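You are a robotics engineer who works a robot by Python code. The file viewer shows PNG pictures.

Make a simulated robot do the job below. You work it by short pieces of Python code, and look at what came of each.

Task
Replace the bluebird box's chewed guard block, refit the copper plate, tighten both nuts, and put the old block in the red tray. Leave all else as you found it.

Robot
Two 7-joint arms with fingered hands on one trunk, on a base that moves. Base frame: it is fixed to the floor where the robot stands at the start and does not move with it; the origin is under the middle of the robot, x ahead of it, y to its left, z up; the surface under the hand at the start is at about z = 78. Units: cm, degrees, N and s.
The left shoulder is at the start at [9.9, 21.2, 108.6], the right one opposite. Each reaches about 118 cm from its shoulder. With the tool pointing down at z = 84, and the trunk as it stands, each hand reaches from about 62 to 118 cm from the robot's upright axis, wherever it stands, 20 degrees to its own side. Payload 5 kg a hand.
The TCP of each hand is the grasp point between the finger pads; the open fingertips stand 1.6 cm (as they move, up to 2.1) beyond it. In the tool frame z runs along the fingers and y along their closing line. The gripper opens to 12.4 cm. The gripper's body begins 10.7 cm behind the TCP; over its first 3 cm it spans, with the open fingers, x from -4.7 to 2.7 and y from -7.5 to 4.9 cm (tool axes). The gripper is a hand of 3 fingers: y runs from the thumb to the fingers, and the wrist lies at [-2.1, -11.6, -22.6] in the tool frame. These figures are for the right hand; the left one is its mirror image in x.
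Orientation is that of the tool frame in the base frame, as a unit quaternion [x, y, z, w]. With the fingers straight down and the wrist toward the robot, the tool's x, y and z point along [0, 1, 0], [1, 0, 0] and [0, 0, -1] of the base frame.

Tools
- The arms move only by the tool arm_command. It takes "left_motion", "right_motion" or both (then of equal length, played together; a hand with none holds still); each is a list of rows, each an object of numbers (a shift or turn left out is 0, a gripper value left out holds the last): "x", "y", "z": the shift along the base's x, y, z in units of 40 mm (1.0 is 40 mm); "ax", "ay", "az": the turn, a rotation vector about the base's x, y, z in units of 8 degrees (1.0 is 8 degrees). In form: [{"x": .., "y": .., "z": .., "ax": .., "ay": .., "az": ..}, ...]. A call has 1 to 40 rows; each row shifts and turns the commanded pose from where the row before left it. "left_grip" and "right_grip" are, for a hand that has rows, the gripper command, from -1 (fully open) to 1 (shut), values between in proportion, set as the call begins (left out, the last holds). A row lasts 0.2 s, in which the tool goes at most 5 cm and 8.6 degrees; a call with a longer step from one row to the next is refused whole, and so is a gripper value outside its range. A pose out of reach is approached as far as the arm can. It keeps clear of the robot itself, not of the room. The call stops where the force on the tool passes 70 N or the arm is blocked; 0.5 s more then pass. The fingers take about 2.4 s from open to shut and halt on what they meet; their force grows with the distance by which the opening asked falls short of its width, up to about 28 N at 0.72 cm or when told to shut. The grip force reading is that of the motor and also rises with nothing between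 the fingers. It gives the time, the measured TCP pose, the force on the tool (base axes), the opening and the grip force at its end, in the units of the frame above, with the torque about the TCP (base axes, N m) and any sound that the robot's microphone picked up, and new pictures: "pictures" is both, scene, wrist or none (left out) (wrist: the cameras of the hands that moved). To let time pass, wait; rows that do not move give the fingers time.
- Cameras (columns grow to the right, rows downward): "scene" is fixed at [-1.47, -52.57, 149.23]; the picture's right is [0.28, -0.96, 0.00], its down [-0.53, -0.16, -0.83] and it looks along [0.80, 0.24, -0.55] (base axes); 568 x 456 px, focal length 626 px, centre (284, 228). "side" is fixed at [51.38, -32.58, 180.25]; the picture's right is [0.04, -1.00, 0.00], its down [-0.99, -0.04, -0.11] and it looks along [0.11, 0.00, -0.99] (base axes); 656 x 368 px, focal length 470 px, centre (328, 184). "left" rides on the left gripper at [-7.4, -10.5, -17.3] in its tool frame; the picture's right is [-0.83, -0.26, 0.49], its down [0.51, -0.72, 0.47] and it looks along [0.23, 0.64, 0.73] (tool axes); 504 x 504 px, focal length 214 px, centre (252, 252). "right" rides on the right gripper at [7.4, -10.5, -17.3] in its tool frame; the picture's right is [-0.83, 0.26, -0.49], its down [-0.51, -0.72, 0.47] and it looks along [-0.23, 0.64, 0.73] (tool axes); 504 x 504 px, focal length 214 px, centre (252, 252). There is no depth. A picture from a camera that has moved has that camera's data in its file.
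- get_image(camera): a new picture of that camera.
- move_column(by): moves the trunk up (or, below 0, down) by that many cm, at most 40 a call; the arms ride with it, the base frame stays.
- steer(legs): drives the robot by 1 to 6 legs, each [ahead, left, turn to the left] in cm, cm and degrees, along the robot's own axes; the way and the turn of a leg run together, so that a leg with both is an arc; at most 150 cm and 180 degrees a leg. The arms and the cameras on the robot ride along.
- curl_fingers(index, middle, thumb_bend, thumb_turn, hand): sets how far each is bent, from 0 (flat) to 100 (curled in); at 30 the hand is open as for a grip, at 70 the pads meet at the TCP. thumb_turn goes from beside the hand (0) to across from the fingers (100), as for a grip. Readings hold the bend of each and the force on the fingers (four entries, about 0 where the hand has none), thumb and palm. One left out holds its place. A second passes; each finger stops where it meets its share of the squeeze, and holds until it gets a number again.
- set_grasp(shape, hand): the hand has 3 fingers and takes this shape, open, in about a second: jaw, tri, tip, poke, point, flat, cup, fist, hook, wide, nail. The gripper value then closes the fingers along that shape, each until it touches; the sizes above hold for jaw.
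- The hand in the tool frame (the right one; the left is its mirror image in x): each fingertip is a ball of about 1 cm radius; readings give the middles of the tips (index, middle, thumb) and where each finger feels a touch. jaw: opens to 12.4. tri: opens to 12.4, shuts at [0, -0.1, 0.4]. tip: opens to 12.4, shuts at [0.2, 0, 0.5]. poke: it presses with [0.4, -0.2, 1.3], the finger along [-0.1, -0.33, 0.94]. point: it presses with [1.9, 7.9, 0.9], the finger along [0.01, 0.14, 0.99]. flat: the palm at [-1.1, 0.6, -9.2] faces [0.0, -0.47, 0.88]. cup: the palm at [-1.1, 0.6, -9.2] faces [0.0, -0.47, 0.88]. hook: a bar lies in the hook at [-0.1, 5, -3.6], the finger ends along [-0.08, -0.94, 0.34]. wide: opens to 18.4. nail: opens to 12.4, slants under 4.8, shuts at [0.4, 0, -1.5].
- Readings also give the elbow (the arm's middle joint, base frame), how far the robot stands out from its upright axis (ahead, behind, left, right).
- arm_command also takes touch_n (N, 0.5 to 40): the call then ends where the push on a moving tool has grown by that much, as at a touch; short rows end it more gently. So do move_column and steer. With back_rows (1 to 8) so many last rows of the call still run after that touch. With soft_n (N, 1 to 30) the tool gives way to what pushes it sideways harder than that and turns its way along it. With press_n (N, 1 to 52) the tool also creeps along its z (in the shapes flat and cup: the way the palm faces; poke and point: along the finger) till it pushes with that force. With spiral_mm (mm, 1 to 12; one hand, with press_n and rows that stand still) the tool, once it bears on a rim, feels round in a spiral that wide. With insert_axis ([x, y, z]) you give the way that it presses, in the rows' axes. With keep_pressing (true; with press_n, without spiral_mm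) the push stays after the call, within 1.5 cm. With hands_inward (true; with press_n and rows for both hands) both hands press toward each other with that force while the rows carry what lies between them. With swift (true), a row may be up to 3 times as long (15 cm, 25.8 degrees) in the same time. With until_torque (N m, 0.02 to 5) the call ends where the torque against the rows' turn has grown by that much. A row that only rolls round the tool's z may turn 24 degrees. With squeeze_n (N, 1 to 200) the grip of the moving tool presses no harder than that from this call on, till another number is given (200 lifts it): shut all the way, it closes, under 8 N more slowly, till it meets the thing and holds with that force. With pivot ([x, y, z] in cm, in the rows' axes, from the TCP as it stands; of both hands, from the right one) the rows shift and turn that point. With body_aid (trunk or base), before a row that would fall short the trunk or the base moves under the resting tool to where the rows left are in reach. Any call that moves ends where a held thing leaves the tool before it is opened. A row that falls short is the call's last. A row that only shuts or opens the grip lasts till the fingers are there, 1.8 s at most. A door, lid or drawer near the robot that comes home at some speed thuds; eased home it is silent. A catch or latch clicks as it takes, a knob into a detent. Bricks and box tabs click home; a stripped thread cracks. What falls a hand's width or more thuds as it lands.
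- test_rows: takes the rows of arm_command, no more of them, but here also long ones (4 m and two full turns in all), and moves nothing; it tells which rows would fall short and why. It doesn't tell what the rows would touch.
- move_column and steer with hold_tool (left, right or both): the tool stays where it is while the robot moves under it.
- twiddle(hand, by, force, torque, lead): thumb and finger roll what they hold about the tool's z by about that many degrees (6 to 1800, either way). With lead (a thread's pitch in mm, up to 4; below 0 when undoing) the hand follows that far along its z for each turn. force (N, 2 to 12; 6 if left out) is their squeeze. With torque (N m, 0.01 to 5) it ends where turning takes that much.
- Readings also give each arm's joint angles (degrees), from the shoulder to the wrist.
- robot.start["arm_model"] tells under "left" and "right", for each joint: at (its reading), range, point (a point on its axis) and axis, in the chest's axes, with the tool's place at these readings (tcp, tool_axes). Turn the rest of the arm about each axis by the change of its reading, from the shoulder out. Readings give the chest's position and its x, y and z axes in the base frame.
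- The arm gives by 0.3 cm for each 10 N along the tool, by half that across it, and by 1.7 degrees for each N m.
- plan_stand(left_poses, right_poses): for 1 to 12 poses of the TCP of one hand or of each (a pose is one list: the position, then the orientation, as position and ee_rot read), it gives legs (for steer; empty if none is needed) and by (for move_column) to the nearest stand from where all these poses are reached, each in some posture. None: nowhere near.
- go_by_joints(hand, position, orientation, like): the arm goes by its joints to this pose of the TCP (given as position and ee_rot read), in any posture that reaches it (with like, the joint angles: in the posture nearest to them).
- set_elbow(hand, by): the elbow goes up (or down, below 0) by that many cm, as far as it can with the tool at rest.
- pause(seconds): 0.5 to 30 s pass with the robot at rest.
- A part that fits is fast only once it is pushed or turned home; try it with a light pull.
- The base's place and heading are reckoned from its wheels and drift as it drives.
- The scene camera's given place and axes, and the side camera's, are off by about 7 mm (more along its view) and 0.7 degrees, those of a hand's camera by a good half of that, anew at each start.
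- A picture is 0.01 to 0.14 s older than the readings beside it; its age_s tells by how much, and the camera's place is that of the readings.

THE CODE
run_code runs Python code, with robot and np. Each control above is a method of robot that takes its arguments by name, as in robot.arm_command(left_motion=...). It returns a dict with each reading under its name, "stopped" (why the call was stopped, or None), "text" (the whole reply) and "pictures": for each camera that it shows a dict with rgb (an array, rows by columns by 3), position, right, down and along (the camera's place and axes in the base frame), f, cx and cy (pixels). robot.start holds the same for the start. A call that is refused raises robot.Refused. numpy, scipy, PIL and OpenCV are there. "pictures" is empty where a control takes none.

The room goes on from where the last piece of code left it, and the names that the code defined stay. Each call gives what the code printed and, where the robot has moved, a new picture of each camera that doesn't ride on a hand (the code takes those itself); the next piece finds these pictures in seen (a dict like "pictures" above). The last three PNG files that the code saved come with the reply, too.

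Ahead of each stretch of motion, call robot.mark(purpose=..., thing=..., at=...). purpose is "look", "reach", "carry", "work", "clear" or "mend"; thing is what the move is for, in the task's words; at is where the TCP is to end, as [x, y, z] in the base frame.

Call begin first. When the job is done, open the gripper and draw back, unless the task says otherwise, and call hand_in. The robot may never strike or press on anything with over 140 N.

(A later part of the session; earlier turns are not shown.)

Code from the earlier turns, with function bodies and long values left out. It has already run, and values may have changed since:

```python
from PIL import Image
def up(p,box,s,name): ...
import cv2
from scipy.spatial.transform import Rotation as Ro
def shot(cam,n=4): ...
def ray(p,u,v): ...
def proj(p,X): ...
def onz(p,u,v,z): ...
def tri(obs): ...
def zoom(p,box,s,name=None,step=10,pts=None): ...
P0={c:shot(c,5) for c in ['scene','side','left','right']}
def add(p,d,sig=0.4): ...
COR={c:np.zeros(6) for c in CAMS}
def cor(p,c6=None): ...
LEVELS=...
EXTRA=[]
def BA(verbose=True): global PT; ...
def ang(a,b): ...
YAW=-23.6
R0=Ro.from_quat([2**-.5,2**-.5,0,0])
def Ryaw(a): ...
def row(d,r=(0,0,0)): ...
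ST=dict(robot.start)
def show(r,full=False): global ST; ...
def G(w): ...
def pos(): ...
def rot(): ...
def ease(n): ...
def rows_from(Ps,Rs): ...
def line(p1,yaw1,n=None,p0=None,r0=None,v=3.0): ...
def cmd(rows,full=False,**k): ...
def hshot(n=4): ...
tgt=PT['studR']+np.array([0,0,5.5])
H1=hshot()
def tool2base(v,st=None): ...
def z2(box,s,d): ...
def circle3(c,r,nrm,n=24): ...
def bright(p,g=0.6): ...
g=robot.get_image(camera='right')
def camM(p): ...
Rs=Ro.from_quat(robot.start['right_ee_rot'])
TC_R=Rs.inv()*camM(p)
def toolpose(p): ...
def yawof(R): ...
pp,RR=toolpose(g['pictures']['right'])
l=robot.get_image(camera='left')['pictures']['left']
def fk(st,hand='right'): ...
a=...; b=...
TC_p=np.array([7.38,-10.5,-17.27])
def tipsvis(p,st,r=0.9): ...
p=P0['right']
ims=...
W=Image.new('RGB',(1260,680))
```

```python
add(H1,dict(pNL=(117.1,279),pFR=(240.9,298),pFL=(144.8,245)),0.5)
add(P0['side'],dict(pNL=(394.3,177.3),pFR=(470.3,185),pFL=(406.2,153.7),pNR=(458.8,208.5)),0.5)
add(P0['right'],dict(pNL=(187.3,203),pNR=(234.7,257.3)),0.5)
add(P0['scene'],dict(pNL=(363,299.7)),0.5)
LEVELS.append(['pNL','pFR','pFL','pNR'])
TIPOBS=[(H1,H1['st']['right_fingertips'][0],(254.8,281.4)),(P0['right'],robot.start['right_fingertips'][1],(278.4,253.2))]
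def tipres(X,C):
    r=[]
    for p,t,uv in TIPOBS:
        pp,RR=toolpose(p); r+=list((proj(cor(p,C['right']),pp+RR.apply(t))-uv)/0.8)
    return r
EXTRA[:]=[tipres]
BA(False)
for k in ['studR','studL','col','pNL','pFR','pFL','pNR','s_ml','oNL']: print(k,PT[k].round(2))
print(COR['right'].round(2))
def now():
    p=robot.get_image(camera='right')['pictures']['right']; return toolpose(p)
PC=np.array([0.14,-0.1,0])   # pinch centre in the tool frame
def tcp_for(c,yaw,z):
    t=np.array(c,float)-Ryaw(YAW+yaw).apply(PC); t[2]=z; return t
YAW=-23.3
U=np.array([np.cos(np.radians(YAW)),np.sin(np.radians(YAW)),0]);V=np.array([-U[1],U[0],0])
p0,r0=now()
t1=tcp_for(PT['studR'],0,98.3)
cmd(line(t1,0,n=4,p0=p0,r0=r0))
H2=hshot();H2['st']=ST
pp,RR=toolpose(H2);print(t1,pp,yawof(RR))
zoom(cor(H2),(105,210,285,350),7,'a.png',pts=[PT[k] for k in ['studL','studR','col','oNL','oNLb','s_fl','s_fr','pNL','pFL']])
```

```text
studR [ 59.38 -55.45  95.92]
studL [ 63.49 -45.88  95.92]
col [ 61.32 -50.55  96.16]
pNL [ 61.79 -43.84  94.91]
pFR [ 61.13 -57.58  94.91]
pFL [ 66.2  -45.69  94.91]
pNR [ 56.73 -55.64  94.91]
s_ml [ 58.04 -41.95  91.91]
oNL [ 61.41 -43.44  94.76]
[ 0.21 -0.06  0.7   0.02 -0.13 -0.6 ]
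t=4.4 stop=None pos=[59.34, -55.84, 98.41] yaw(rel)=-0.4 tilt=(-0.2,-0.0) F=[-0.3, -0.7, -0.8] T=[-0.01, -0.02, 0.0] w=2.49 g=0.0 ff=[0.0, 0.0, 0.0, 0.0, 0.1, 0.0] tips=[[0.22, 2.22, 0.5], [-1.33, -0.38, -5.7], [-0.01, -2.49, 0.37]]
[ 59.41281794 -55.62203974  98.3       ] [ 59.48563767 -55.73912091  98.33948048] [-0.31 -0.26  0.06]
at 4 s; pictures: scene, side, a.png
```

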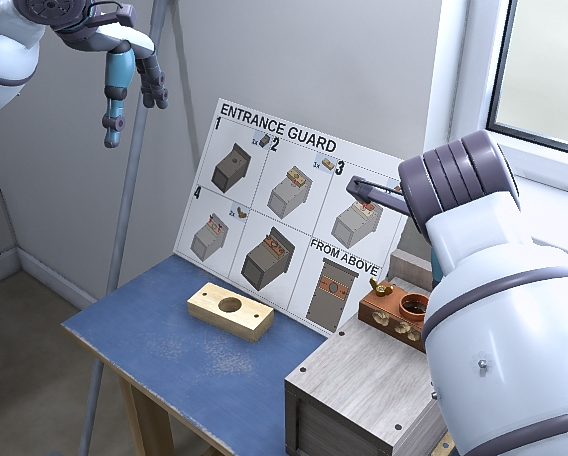

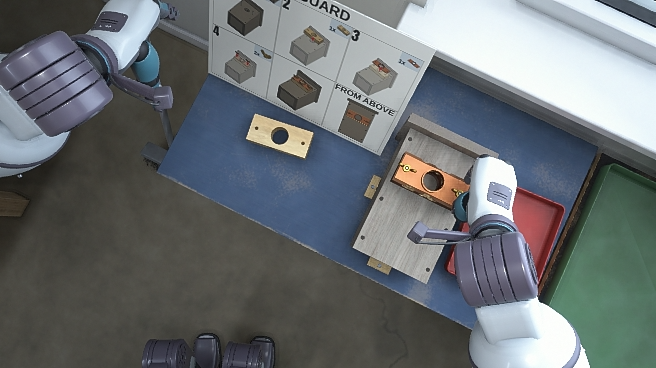

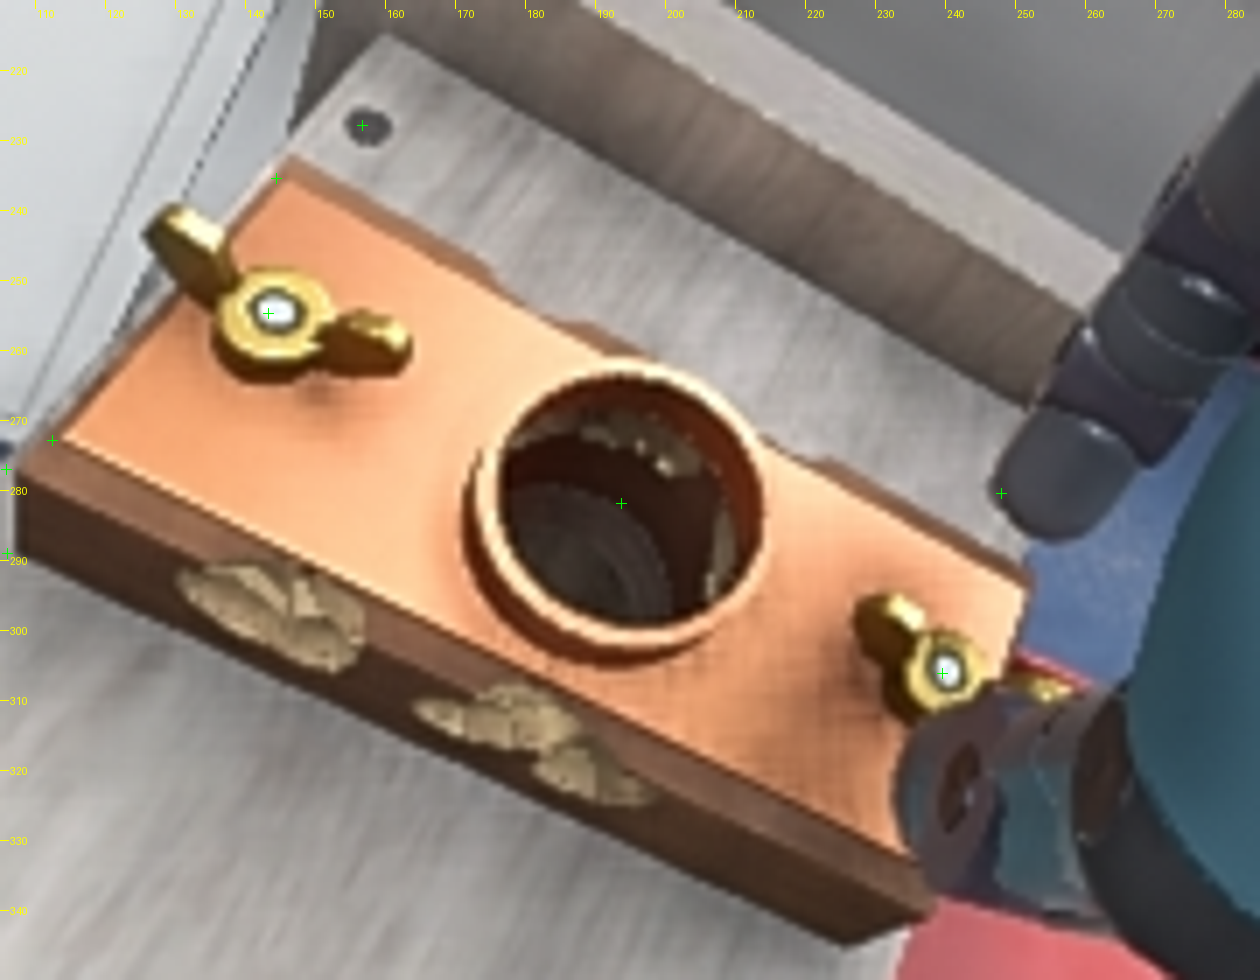

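```python
add(H2,z2((105,210),7,dict(studL=(275,311),studR=(946,673),col=(622,503),s_fl=(368,127),pNL=(60,437),pFL=(281,177),pFR=(1030,590),oNL=(14,473))),0.35)
BA(False)
for k in ['studR','studL','col','pNL','s_ml']: print(k,PT[k].round(2))
CP=np.array([59.44,-55.76,98.36]); CR=RR
def go(p1,yaw1,n=None,v=3.0,extra=None,**k):
    global CP,CR
    rows=line(p1,yaw1,n=n,p0=CP,r0=CR,v=v)+(extra or [])
    r=cmd(rows,**k)
    for q in rows:
        CP=CP+4*np.array([q['x'],q['y'],q['z']]); CR=Ro.from_rotvec(8*np.array([q['ax'],q['ay'],q['az']]),degrees=True)*CR
    a,b=now(); print('   cmd',CP.round(2),yawof(CR),'act',a.round(2),yawof(b))
    return r
def run(rows,**k):
    global CP,CR
    r=cmd(rows,**k)
    for q in rows:
        CP=CP+4*np.array([q['x'],q['y'],q['z']]); CR=Ro.from_rotvec(8*np.array([q['ax'],q['ay'],q['az']]),degrees=True)*CR
    a,b=now(); print('   cmd',CP.round(2),yawof(CR),'act',a.round(2),yawof(b))
    return r
t1=tcp_for(PT['studR'],0,96.8)
r=go(t1,0,n=4,extra=[row((0,0,-0.1))]*9,right_grip=G(2.3),touch_n=2.5,full=True)
H3=hshot();H3['st']=ST
zoom(cor(H3),(105,210,285,350),7,'a.png',pts=[PT[k] for k in ['studL','studR','col','oNL','oNLb','s_fl','s_fr','pNL','pFL']])
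```

```text
studR [ 59.36 -55.45  95.99]
studL [ 63.46 -45.9   95.99]
col [ 61.31 -50.54  96.21]
pNL [ 61.78 -43.88  94.99]
s_ml [ 58.01 -41.98  91.97]
t=7.5 stop=stopped in row 13 (right hand): the force on the tool changed by as much as was asked; the commanded pose now lies on the row's line, as far along as the tool got pos=[59.32, -55.65, 96.7] yaw(rel)=0.0 tilt=(-0.2,0.1) F=[1.3, -0.1, 1.8] T=[0.01, -0.02, 0.01] w=2.33 g=0.1 ff=[0.3, 0.0, 0.1, 0.1, 0.9, 0.0] tips=[[0.25, 2.15, 0.5], [-1.12, -0.41, -5.61], [0.01, -2.46, 0.43]]
t: 7.5
left_position: [76.68, -5.92, 109.5]
left_ee_rot: [0.707, 0.707, 0.0, 0.0]
left_wrist_force: [0.6, 0.0, -0.2]
left_torque: [0.01, -0.04, -0.03]
left_width: 12.38
left_grasp_force: 0.1
left_shape: jaw
left_bend: [30.0, 30.0, 30.0, 97.0]
left_finger forces: [0.0, 0.0, 0.0, 0.0, 0.0, 0.0]
left_fingertips: [[-0.92, 7.11, 0.46], [1.64, 7.06, 0.51], [0.02, -7.2, 0.18]]
left_joint angles: [119.2, 14.5, -51.1, 99.6, 47.6, -115.2, 60.1]
left_elbow: [56.54, 30.24, 105.42]
right_position: [59.32, -55.65, 96.7]
right_ee_rot: [0.835, 0.55, 0.002, 0.0]
right_wrist_force: [1.3, -0.1, 1.8]
right_torque: [0.01, -0.02, 0.01]
right_width: 2.33
right_grasp_force: 0.1
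right_shape: tip
right_bend: [62.0, 93.0, 63.0, 100.0]
right_finger forces: [0.3, 0.0, 0.1, 0.1, 0.9, 0.0]
right_fingertips: [[0.25, 2.15, 0.5], [-1.12, -0.41, -5.61], [0.01, -2.46, 0.43]]
right_touch: [-, -, [0.53, -2.79, 1.71]]
right_joint angles: [12.2, 80.0, 44.9, 122.5, 65.6, -86.9, 45.9]
right_elbow: [9.87, -68.92, 102.19]
right joints allow a turn about the tool's z of: [150.0, -210.0]
trunk travel left (down, up): [-27.5, 28.8]
robot x, y, heading: [-0.23, -0.21, -0.2]
stands out: [86.2, 29.7, 38.9, 77.0]
chest position: [8.34, 0.17, 109.8]
chest axes: [[0.8074, 0.0, -0.59], [-0.0001, 1.0, -0.0002], [0.59, 0.0002, 0.8074]]
stopped in row 13 (right hand): the force on the tool changed by as much as was asked; the commanded pose now lies on the row's line, as far along as the tool got
   cmd [ 59.4  -55.62  95.9 ] [ 0.  0. -0.] act [ 59.46 -55.68  96.77] [ 0.08 -0.08  0.11]
at 7 s; pictures: scene, side, a.png
```

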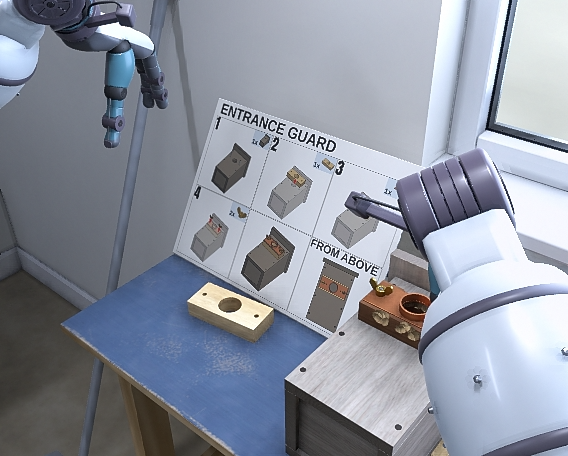

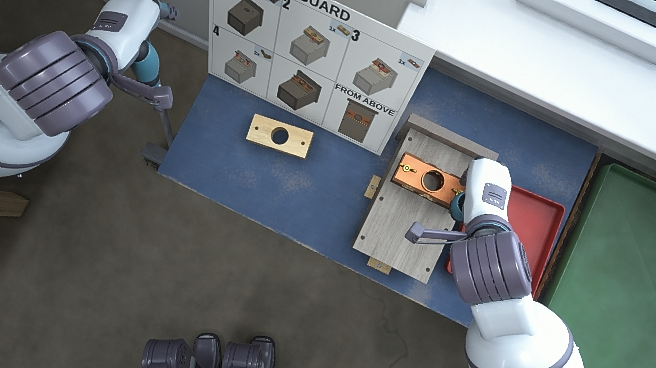

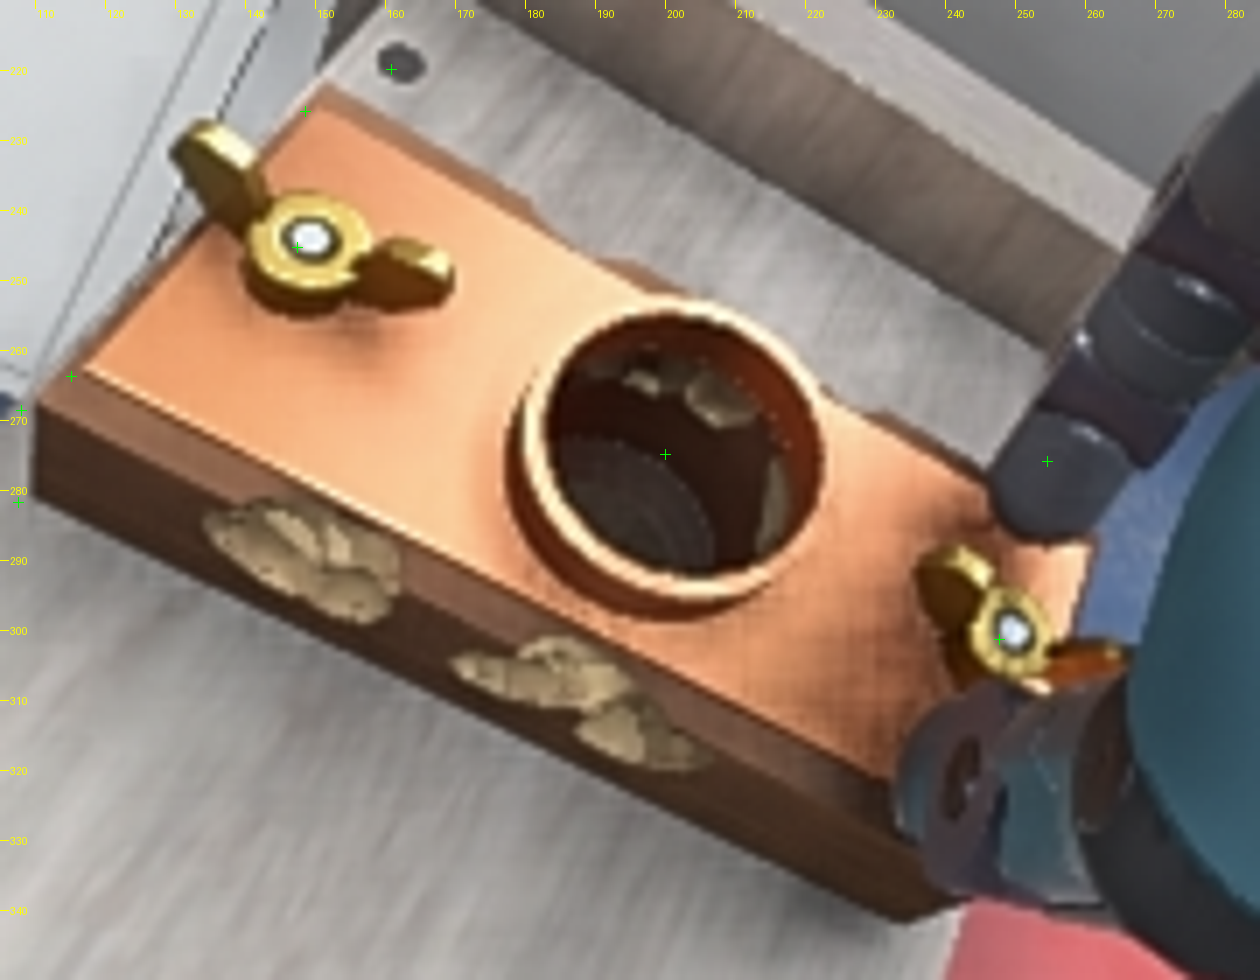

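```python
add(H3,z2((105,210),7,dict(studL=(310,238),studR=(1012,632),col=(674,447),s_fl=(401,62),pNL=(83,369),pFL=(314,107),pFR=(1092,547),oNL=(35,401),oNLb=(32,497))),0.35)
def bestpose(p):
    a,Ra=toolpose(p); st=p['st']; b=np.array(st['right_position']); c,Rc=fk(st); c=c-[0,0.15,0]
    return a,b,c
for h in [H1,H2,H3]: print([x.round(2) for x in bestpose(h)])
def intool(p,u,v,zt):
    pp,RR=toolpose(p); o,d=ray(cor(p),u,v); o=RR.inv().apply(o-pp); d=RR.inv().apply(d)
    return o+d*(zt-o[2])/d[2]
for zt in [0.5,0.62,0.75]: print(intool(H3,249.6,300.3,zt).round(2),intool(H3,149.3,244,zt).round(2), np.linalg.norm(intool(H3,249.6,300.3,zt)-intool(H3,149.3,244,zt)))
```

```text
[array([ 58.89, -55.48, 101.49]), array([ 58.79, -55.68, 101.63]), array([ 58.85, -55.59, 101.53])]
[array([ 59.49, -55.74,  98.34]), array([ 59.34, -55.84,  98.41]), array([ 59.41, -55.82,  98.46])]
[array([ 59.46, -55.68,  96.77]), array([ 59.32, -55.65,  96.7 ]), array([ 59.34, -55.65,  96.66])]
[ 0.13 -0.14  0.5 ] [10.46 -0.16  0.5 ] 10.328813077518443
[ 0.09 -0.07  0.62] [10.49 -0.09  0.62] 10.400165537930206
[ 0.03 -0.    0.75] [10.51 -0.02  0.75] 10.477464036709616
at 7 s; pictures: none, as the robot has not moved
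```

```python
CP=np.array([59.40,-55.63,96.68])
robot.mark(purpose='work',thing='right wing nut',at=[59.4,-55.6,96.9])
Z0=row((0,0,0))
r=run([row((0,0,0.17)),Z0,Z0,Z0,Z0],right_grip=1,squeeze_n=15)
H4=hshot();H4['st']=ST
zoom(bright(cor(H4),0.8),(210,255,290,335),12,'a.png')
```

```text
t=8.9 stop=None pos=[59.19, -55.58, 96.94] yaw(rel)=0.0 tilt=(-0.2,0.1) F=[-0.2, 0.4, 2.7] T=[0.02, -0.01, 0.02] w=0.58 g=4.6 ff=[3.0, 0.0, 0.0, 0.0, 3.3, 0.1] tips=[[0.32, 0.99, 0.53], [-1.26, -0.38, -6.18], [0.06, -1.24, 0.26]]
    left_mean force: [-0.04, 0.05, -0.41]
    right_mean force: [-0.55, 0.68, 2.2]
    right_touch: [[0.07, 0.54, 0.91], -, [0.1, -0.82, 0.81]]
   cmd [ 59.4  -55.63  96.85] [ 0.  0. -0.] act [ 59.35 -55.65  96.89] [-0.06 -0.18 -0.01]
at 9 s; pictures: scene, side, a.png
```

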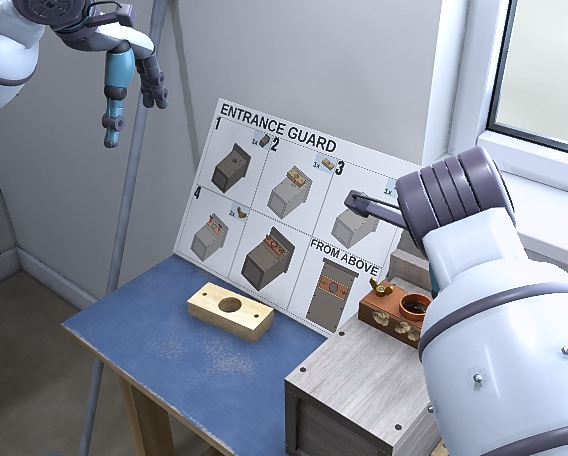

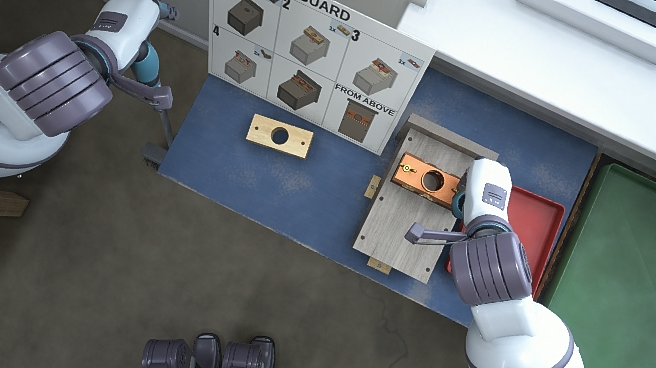

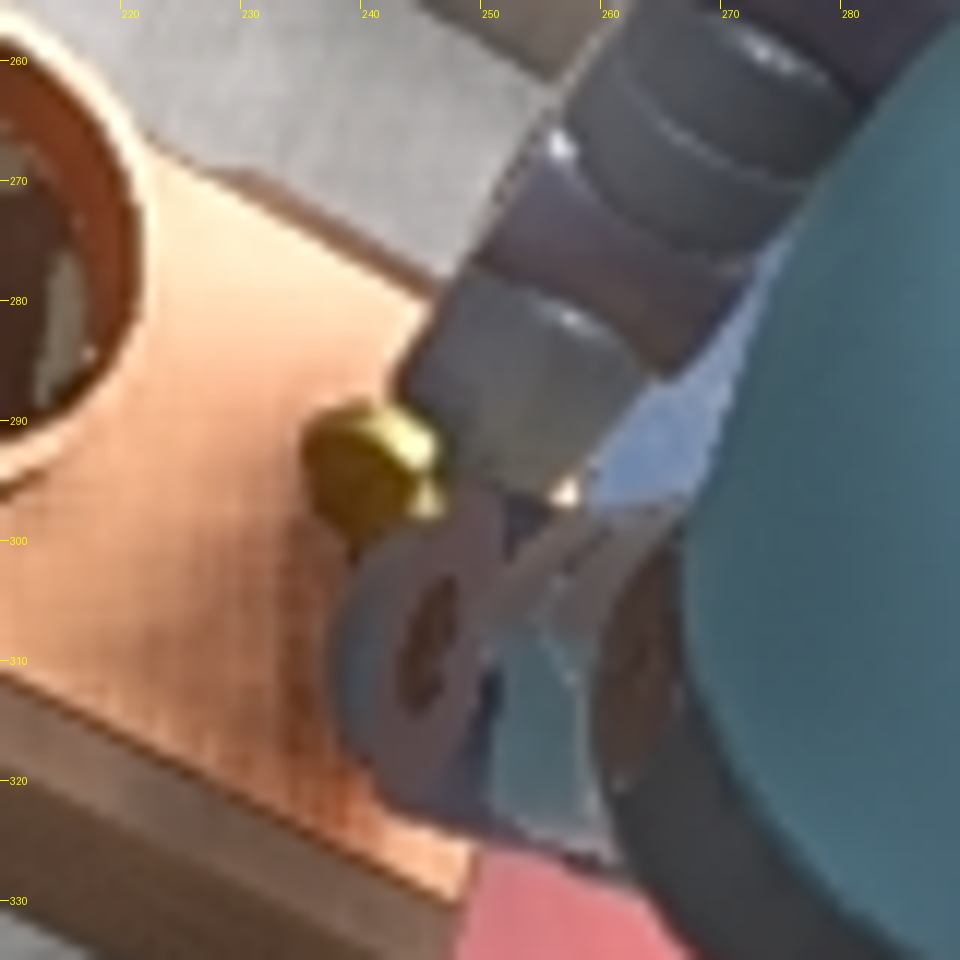

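```python
PC=np.array([0.09,-0.12,0])
NR=CP+CR.apply(PC); print(NR)
def turnrows(c,y0,y1,z0,z1,n,eased=True):
    s=ease(n) if eased else np.linspace(0,1,n+1)
    Ps=[tcp_for(c,y0+(y1-y0)*a,z0+(z1-z0)*a) for a in s]; Rs=[Ryaw(YAW+y0+(y1-y0)*a) for a in s]
    Ps[0]=CP;Rs[0]=CR
    return rows_from(Ps,Rs)
y=0
for i in range(4):
    r=run(turnrows(NR,y,y+10,96.85,96.85,2,False),until_torque=0.6); y+=10
    if r['stopped']: break
H5=hshot();H5['st']=ST
zoom(bright(cor(H5),0.8),(210,255,290,335),12,'a.png')
```

```text
[ 59.32538553 -55.49987437  96.85      ]
t=9.8 stop=None pos=[59.37, -55.78, 96.91] yaw(rel)=9.8 tilt=(-0.2,-0.3) F=[-1.4, 0.2, 2.2] T=[-0.01, -0.01, -0.03] w=0.52 g=5.3 ff=[1.8, 0.0, 0.0, 0.0, 3.1, 0.0] tips=[[0.29, 0.92, 0.53], [-1.26, -0.38, -6.18], [0.02, -1.07, 0.26]]
    right_touch: [[0.19, 0.47, 0.94], -, [0.06, -0.97, 0.91]]
   cmd [ 59.42 -55.62  96.85] [10.  0. -0.] act [ 59.45 -55.56  96.99] [ 9.91 -0.04 -0.24]
t=10.7 stop=None pos=[59.38, -55.78, 96.94] yaw(rel)=20.0 tilt=(-0.1,-0.1) F=[1.8, 0.6, 3.9] T=[0.03, 0.03, 0.01] w=0.48 g=5.1 ff=[2.5, 0.0, 0.0, 0.0, 3.2, 0.0] tips=[[0.29, 0.92, 0.53], [-1.31, -0.42, -6.32], [0.05, -0.89, 0.14]]
    right_touch: [[0.18, 0.36, 0.77], -, [0.07, -0.71, 0.75]]
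   cmd [ 59.44 -55.6   96.85] [20.  0. -0.] act [ 59.48 -55.61  97.01] [ 1.995e+01  1.000e-02 -1.200e-01]
t=11.5 stop=None pos=[59.25, -55.65, 97.03] yaw(rel)=30.3 tilt=(0.0,0.2) F=[0.6, 1.0, 4.6] T=[-0.01, 0.03, -0.02] w=0.48 g=5.1 ff=[2.9, 0.0, 0.0, 0.0, 3.7, 0.0] tips=[[0.34, 0.91, 0.5], [-1.31, -0.42, -6.32], [0.05, -0.89, 0.14]]
    right_touch: [[0.45, 0.29, 0.8], -, [0.14, -0.81, 0.76]]
   cmd [ 59.46 -55.58  96.85] [30.  0. -0.] act [ 59.51 -55.61  97.02] [30.14 -0.08  0.08]
t=12.3 stop=None pos=[59.28, -55.6, 97.02] yaw(rel)=40.1 tilt=(-0.1,-0.1) F=[1.2, -0.9, 5.0] T=[0.01, 0.06, 0.03] w=0.58 g=8.5 ff=[3.7, 0.0, 0.0, 0.0, 5.9, 0.1] tips=[[0.41, 0.83, 0.41], [-1.31, -0.42, -6.32], [0.1, -0.77, 0.19]]
    right_touch: [[0.55, 0.32, 0.62], -, [-0.06, -0.86, 0.88]]
   cmd [ 59.47 -55.55  96.85] [40.  0. -0.] act [ 59.53 -55.42  96.92] [ 4.009e+01 -1.800e-01  4.000e-02]
at 12 s; pictures: scene, side, a.png
```

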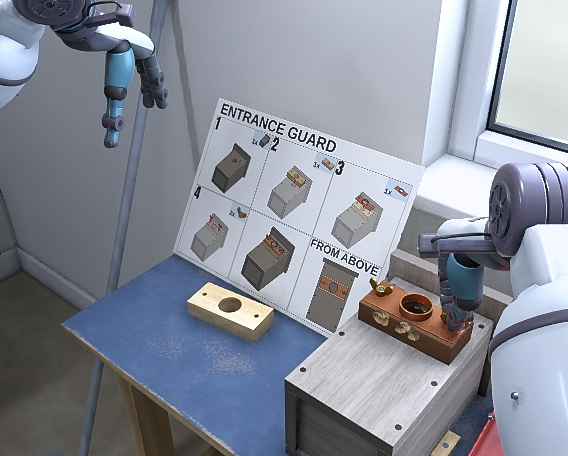

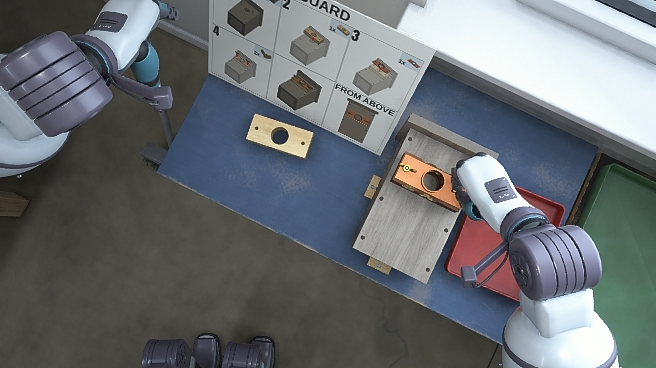

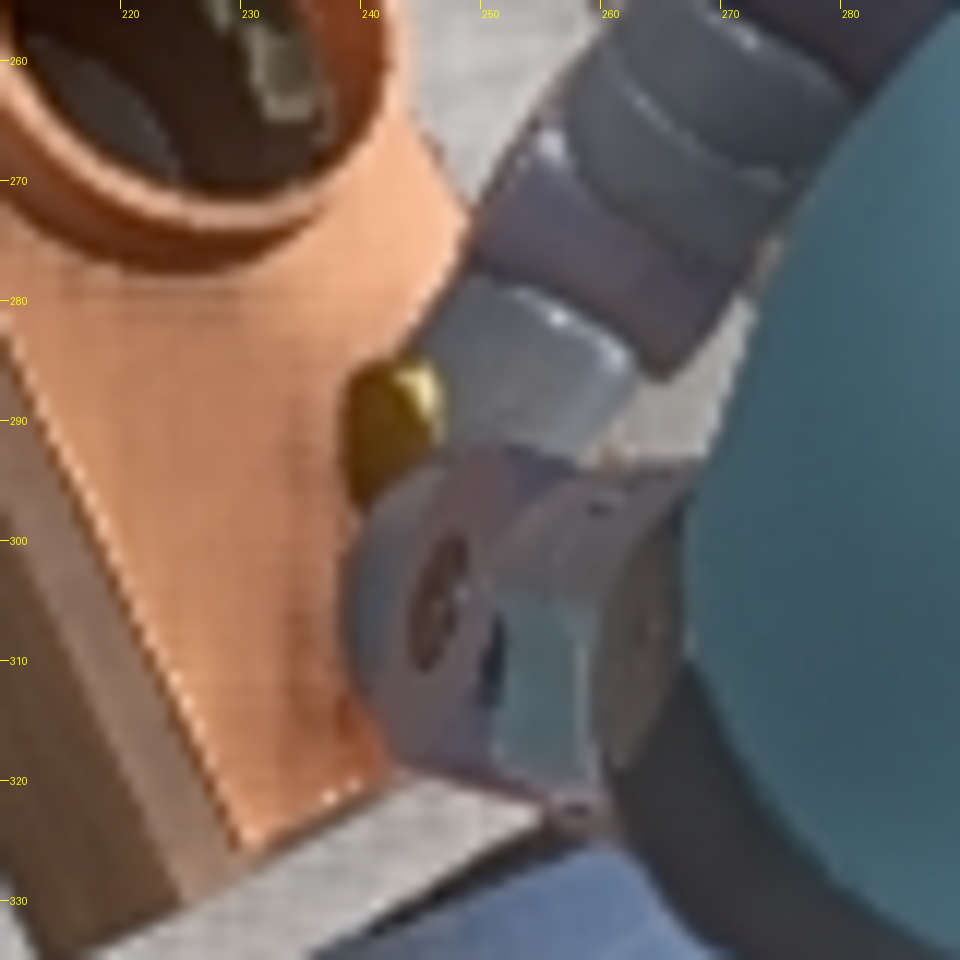

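```python
s=shot('scene');d=shot('side')
zoom(bright(s,0.8),(415,260,505,350),12,'a.png');zoom(bright(d,0.8),(430,160,490,220),14,'b.png')
def wingpts(c,yaw,ztop):
    w=np.array([-np.sin(np.radians(YAW+yaw)),np.cos(np.radians(YAW+yaw)),0]);c=np.array([c[0],c[1],ztop])
    return [c+1.45*w+[0,0,1.1],c-1.45*w+[0,0,1.1]]
zoom(bright(cor(H5),0.8),(210,255,290,335),12,'c.png',pts=sum([wingpts(PT['studR'],a,96.03)[:1] for a in [0,20,40]],[]))
```

```text
at 12 s; pictures: a.png, b.png, c.png
```

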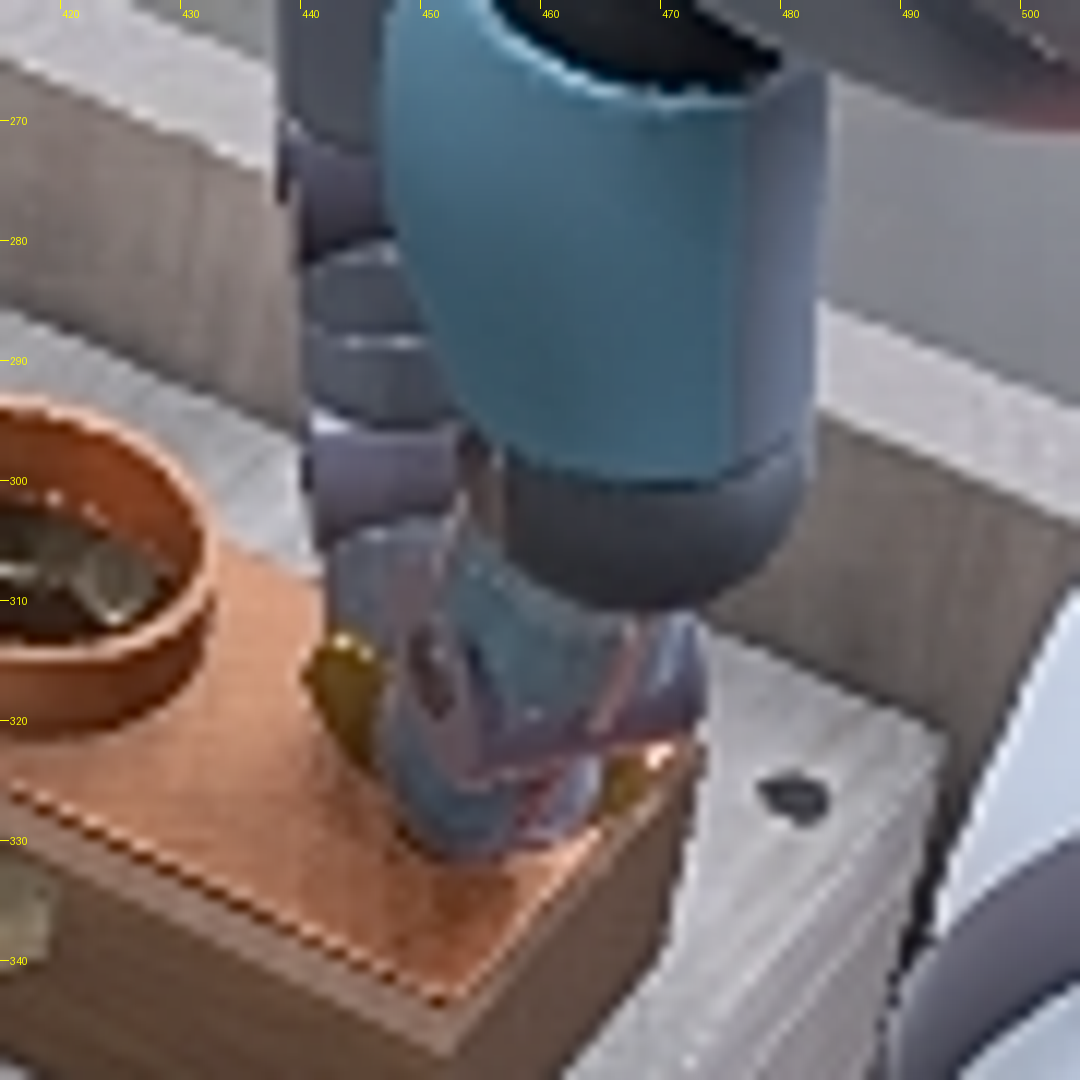

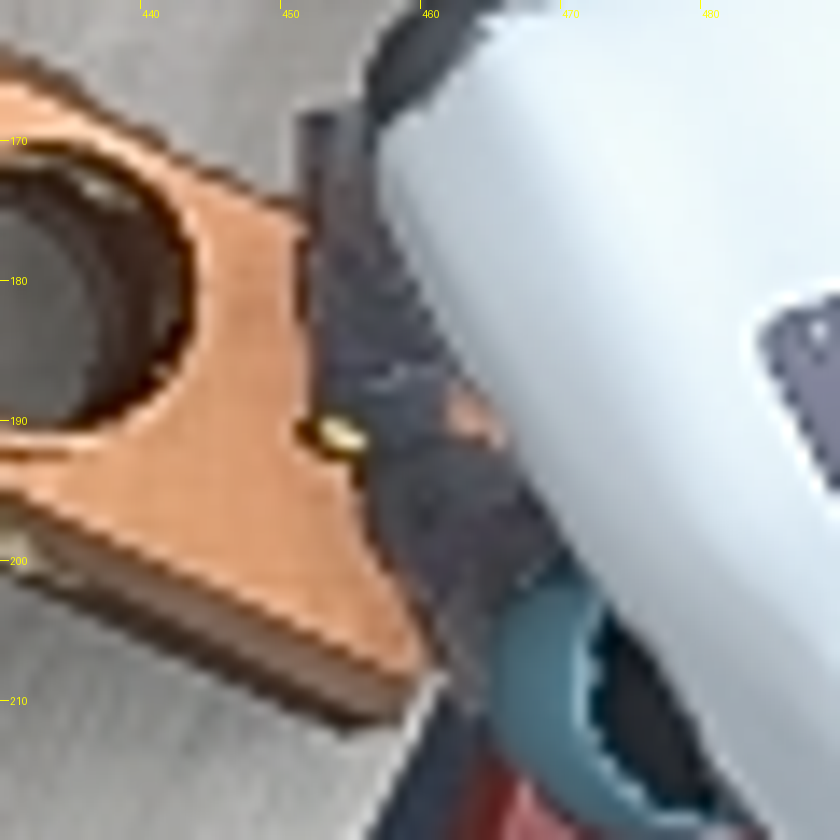

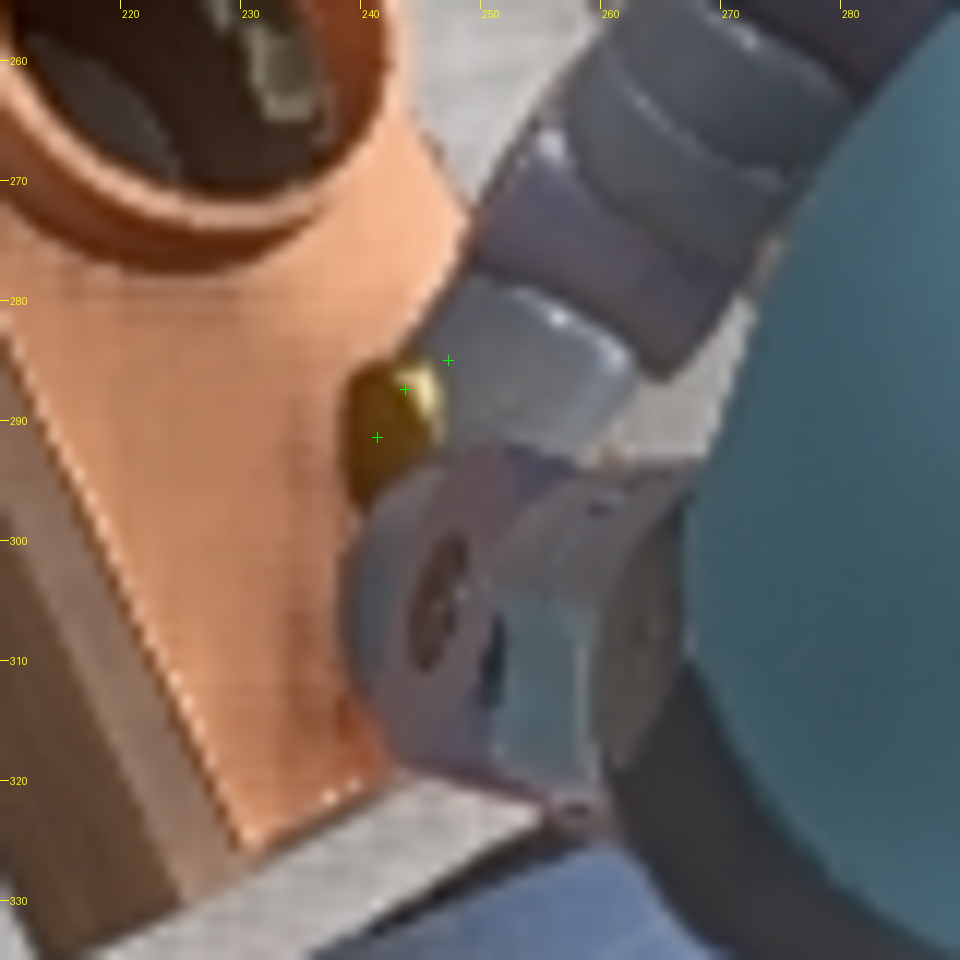

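```python
r=run(turnrows(NR,40,115,96.85,96.92,11),until_torque=0.5)
H6=hshot();H6['st']=ST
s=shot('scene');d=shot('side')
zoom(bright(s,0.8),(415,260,505,350),10,'a.png');zoom(bright(d,0.8),(430,160,490,220),14,'b.png')
zoom(bright(cor(H6),0.8),(200,245,300,345),10,'c.png',pts=sum([wingpts(PT['studR'],a,96.03)[:1] for a in [75,95,115]],[]))
```

```text
t=15.0 stop=None pos=[59.28, -55.23, 97.16] yaw(rel)=114.7 tilt=(0.0,0.3) F=[-1.2, 0.1, 6.1] T=[0.05, 0.01, -0.06] w=0.2 g=15.0 ff=[0.0, 0.1, 0.0, 0.1, 0.1, 0.1] tips=[[0.41, 0.59, 0.26], [-1.29, -0.42, -7.07], [0.09, -0.64, 0.27]]
   cmd [ 59.41 -55.38  96.92] [115.   0.  -0.] act [ 59.31 -55.44  97.11] [114.7   -0.18   0.37]
at 15 s; pictures: scene, side, a.png, b.png, c.png
```

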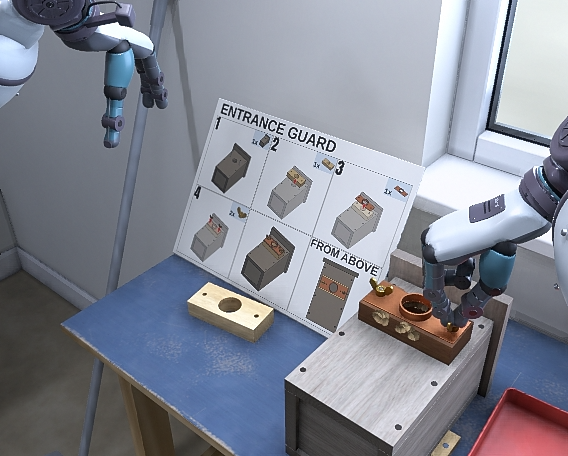

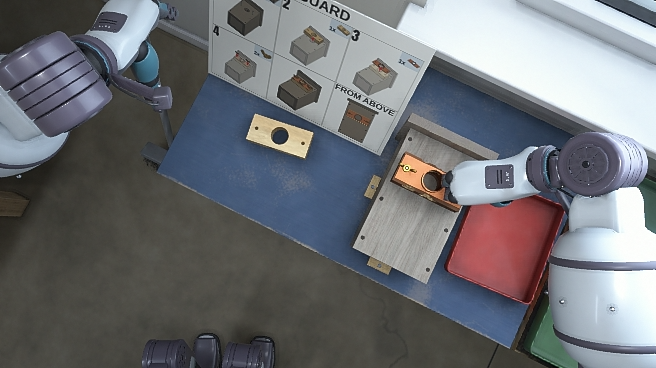

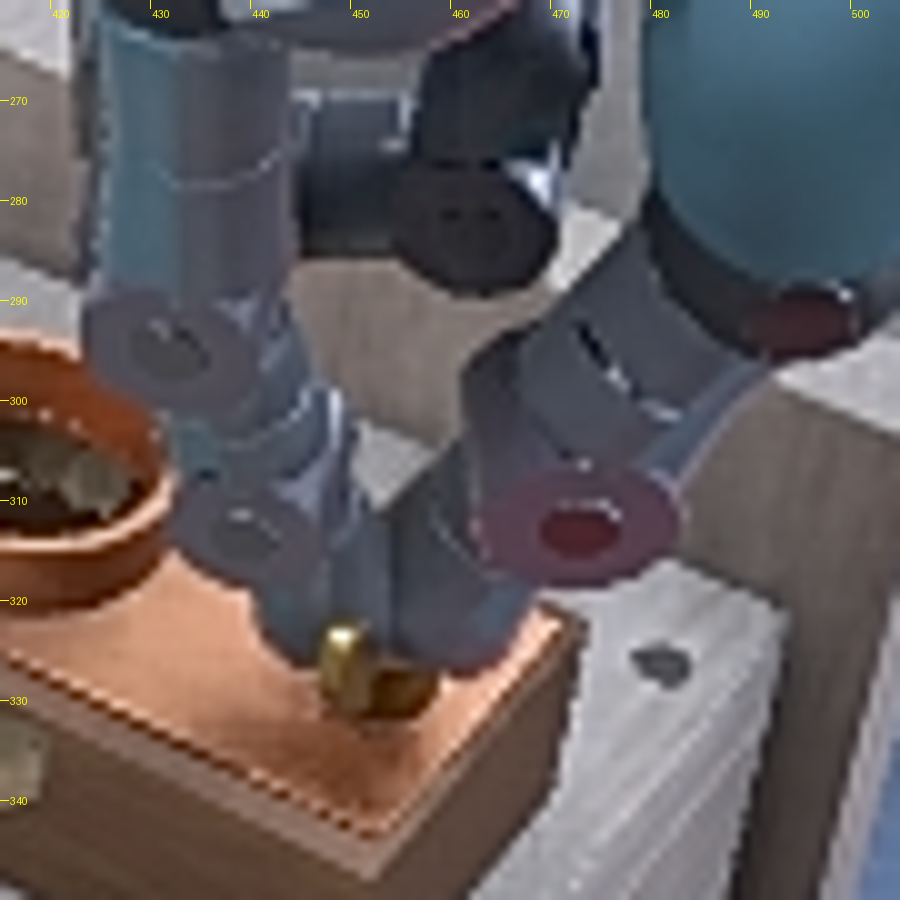

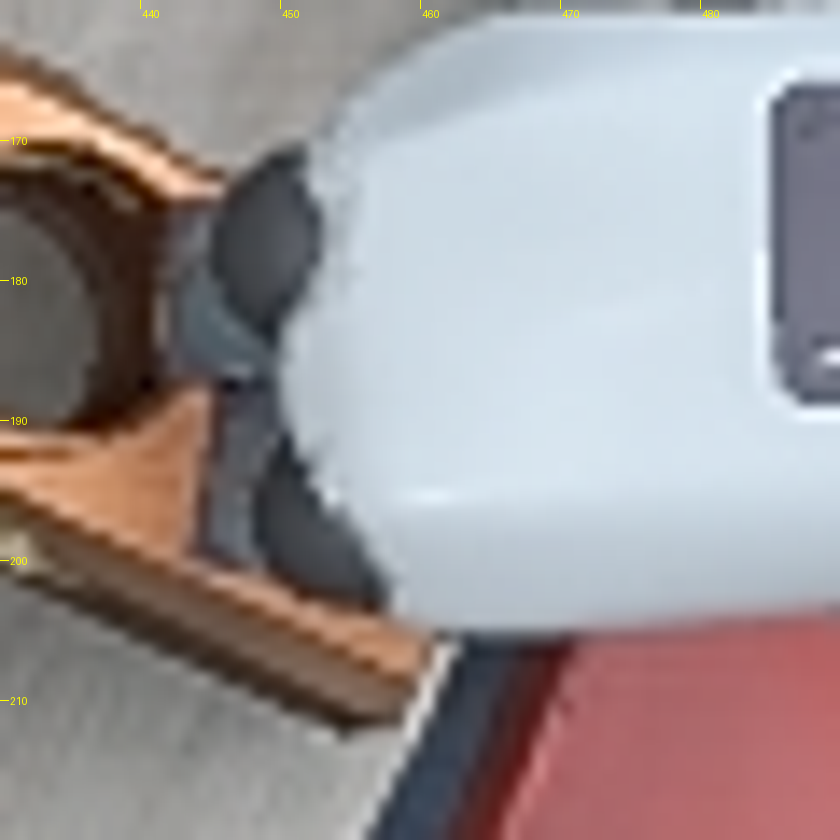

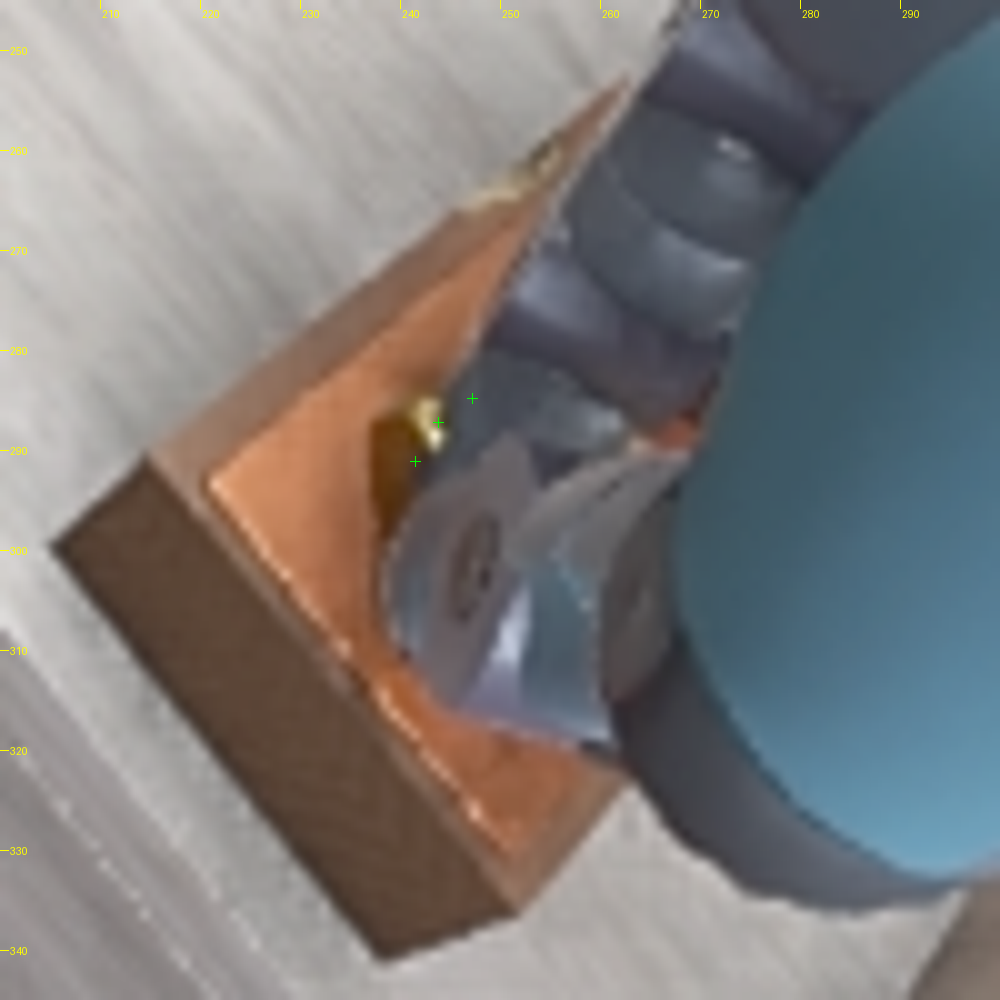

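```python
robot.mark(purpose='reach',thing='right wing nut',at=[59.3,-55.5,96.0])
run(turnrows(NR,115,115,96.92,99.6,3),right_grip=G(1.0))
show(robot.set_grasp(shape='nail',hand='right'))
run(turnrows(NR,115,-50,99.6,99.0,13),right_grip=G(2.4),swift=True,full=True)
H7=hshot();H7['st']=ST
s=shot('scene');d=shot('side')
zoom(bright(s,0.8),(400,250,505,350),10,'a.png');zoom(bright(d,0.8),(430,160,490,220),14,'b.png')
zoom(bright(cor(H7),0.8),(170,225,300,385),7,'c.png',pts=[PT[k] for k in ['studR','col','studL']]+sum([wingpts(PT['studR'],a,96.03) for a in [100]],[]))
```

```text
t=16.0 stop=None pos=[59.17, -55.38, 99.66] yaw(rel)=114.8 tilt=(0.0,0.3) F=[0.2, -0.1, 1.1] T=[0.02, 0.0, 0.0] w=1.02 g=0.1 ff=[0.1, 0.0, 0.0, 0.1, 0.1, 0.1] tips=[[0.34, 1.48, 0.47], [-1.19, -0.39, -5.71], [-0.02, -1.63, 0.4]]
   cmd [ 59.41 -55.38  99.6 ] [115.   0.  -0.] act [ 59.35 -55.34  99.5 ] [ 1.1474e+02 -9.0000e-02  3.2000e-01]
t=16.9 stop=None pos=[59.16, -55.39, 99.66] yaw(rel)=114.8 tilt=(0.0,0.3) F=[0.4, 0.2, 0.0] T=[0.04, 0.0, 0.03] w=11.67 g=0.0 ff=[0.1, 0.0, 0.1, 0.0, 0.1, 0.1] tips=[[-0.05, 6.89, 0.4], [-1.19, -0.39, -5.71], [0.0, -7.11, 0.28]]
t=20.1 stop=None pos=[59.29, -55.74, 98.95] yaw(rel)=-50.0 tilt=(-0.1,-0.1) F=[-1.4, 0.2, 0.2] T=[0.01, 0.01, 0.02] w=2.47 g=0.1 ff=[0.0, 0.0, 0.0, 0.1, 0.0, 0.0] tips=[[0.46, 2.13, -1.48], [-1.23, -0.45, -5.75], [0.31, -2.29, -1.64]]
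t: 20.1
left_position: [76.69, -5.96, 109.52]
left_ee_rot: [0.707, 0.707, 0.0, 0.0]
left_wrist_force: [-0.8, -0.6, -0.1]
left_torque: [0.02, 0.04, -0.01]
left_width: 12.38
left_grasp_force: 0.0
left_shape: jaw
left_bend: [30.0, 30.0, 30.0, 97.0]
left_finger forces: [0.1, 0.1, 0.1, 0.0, 0.1, 0.0]
left_fingertips: [[-0.92, 7.11, 0.46], [1.64, 7.06, 0.51], [0.02, -7.2, 0.18]]
left_joint angles: [119.5, 14.4, -51.0, 99.5, 47.7, -115.3, 60.1]
left_elbow: [56.63, 30.41, 105.34]
right_position: [59.29, -55.74, 98.95]
right_ee_rot: [0.989, 0.145, 0.001, 0.001]
right_wrist_force: [-1.4, 0.2, 0.2]
right_torque: [0.01, 0.01, 0.02]
right_width: 2.47
right_grasp_force: 0.1
right_shape: nail
right_bend: [72.0, 93.0, 50.0, 100.0]
right_finger forces: [0.0, 0.0, 0.0, 0.1, 0.0, 0.0]
right_fingertips: [[0.46, 2.13, -1.48], [-1.23, -0.45, -5.75], [0.31, -2.29, -1.64]]
right_joint angles: [11.9, 98.4, 37.1, 121.0, 66.5, -106.9, 101.6]
right_elbow: [16.48, -68.38, 115.68]
right joints allow a turn about the tool's z of: [100.0, -260.0]
trunk travel left (down, up): [-27.5, 28.8]
robot x, y, heading: [-0.23, -0.21, -0.2]
stands out: [86.2, 29.8, 38.8, 76.8]
chest position: [8.33, -0.07, 109.59]
chest axes: [[0.8063, 0.0, -0.5915], [0.0, 1.0, 0.0001], [0.5915, -0.0001, 0.8063]]
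   cmd [ 59.27 -55.64  99.  ] [-50.   0.  -0.] act [ 59.21 -55.8   98.93] [-49.99  -0.14  -0.09]
at 20 s; pictures: scene, side, a.png, b.png, c.png
```

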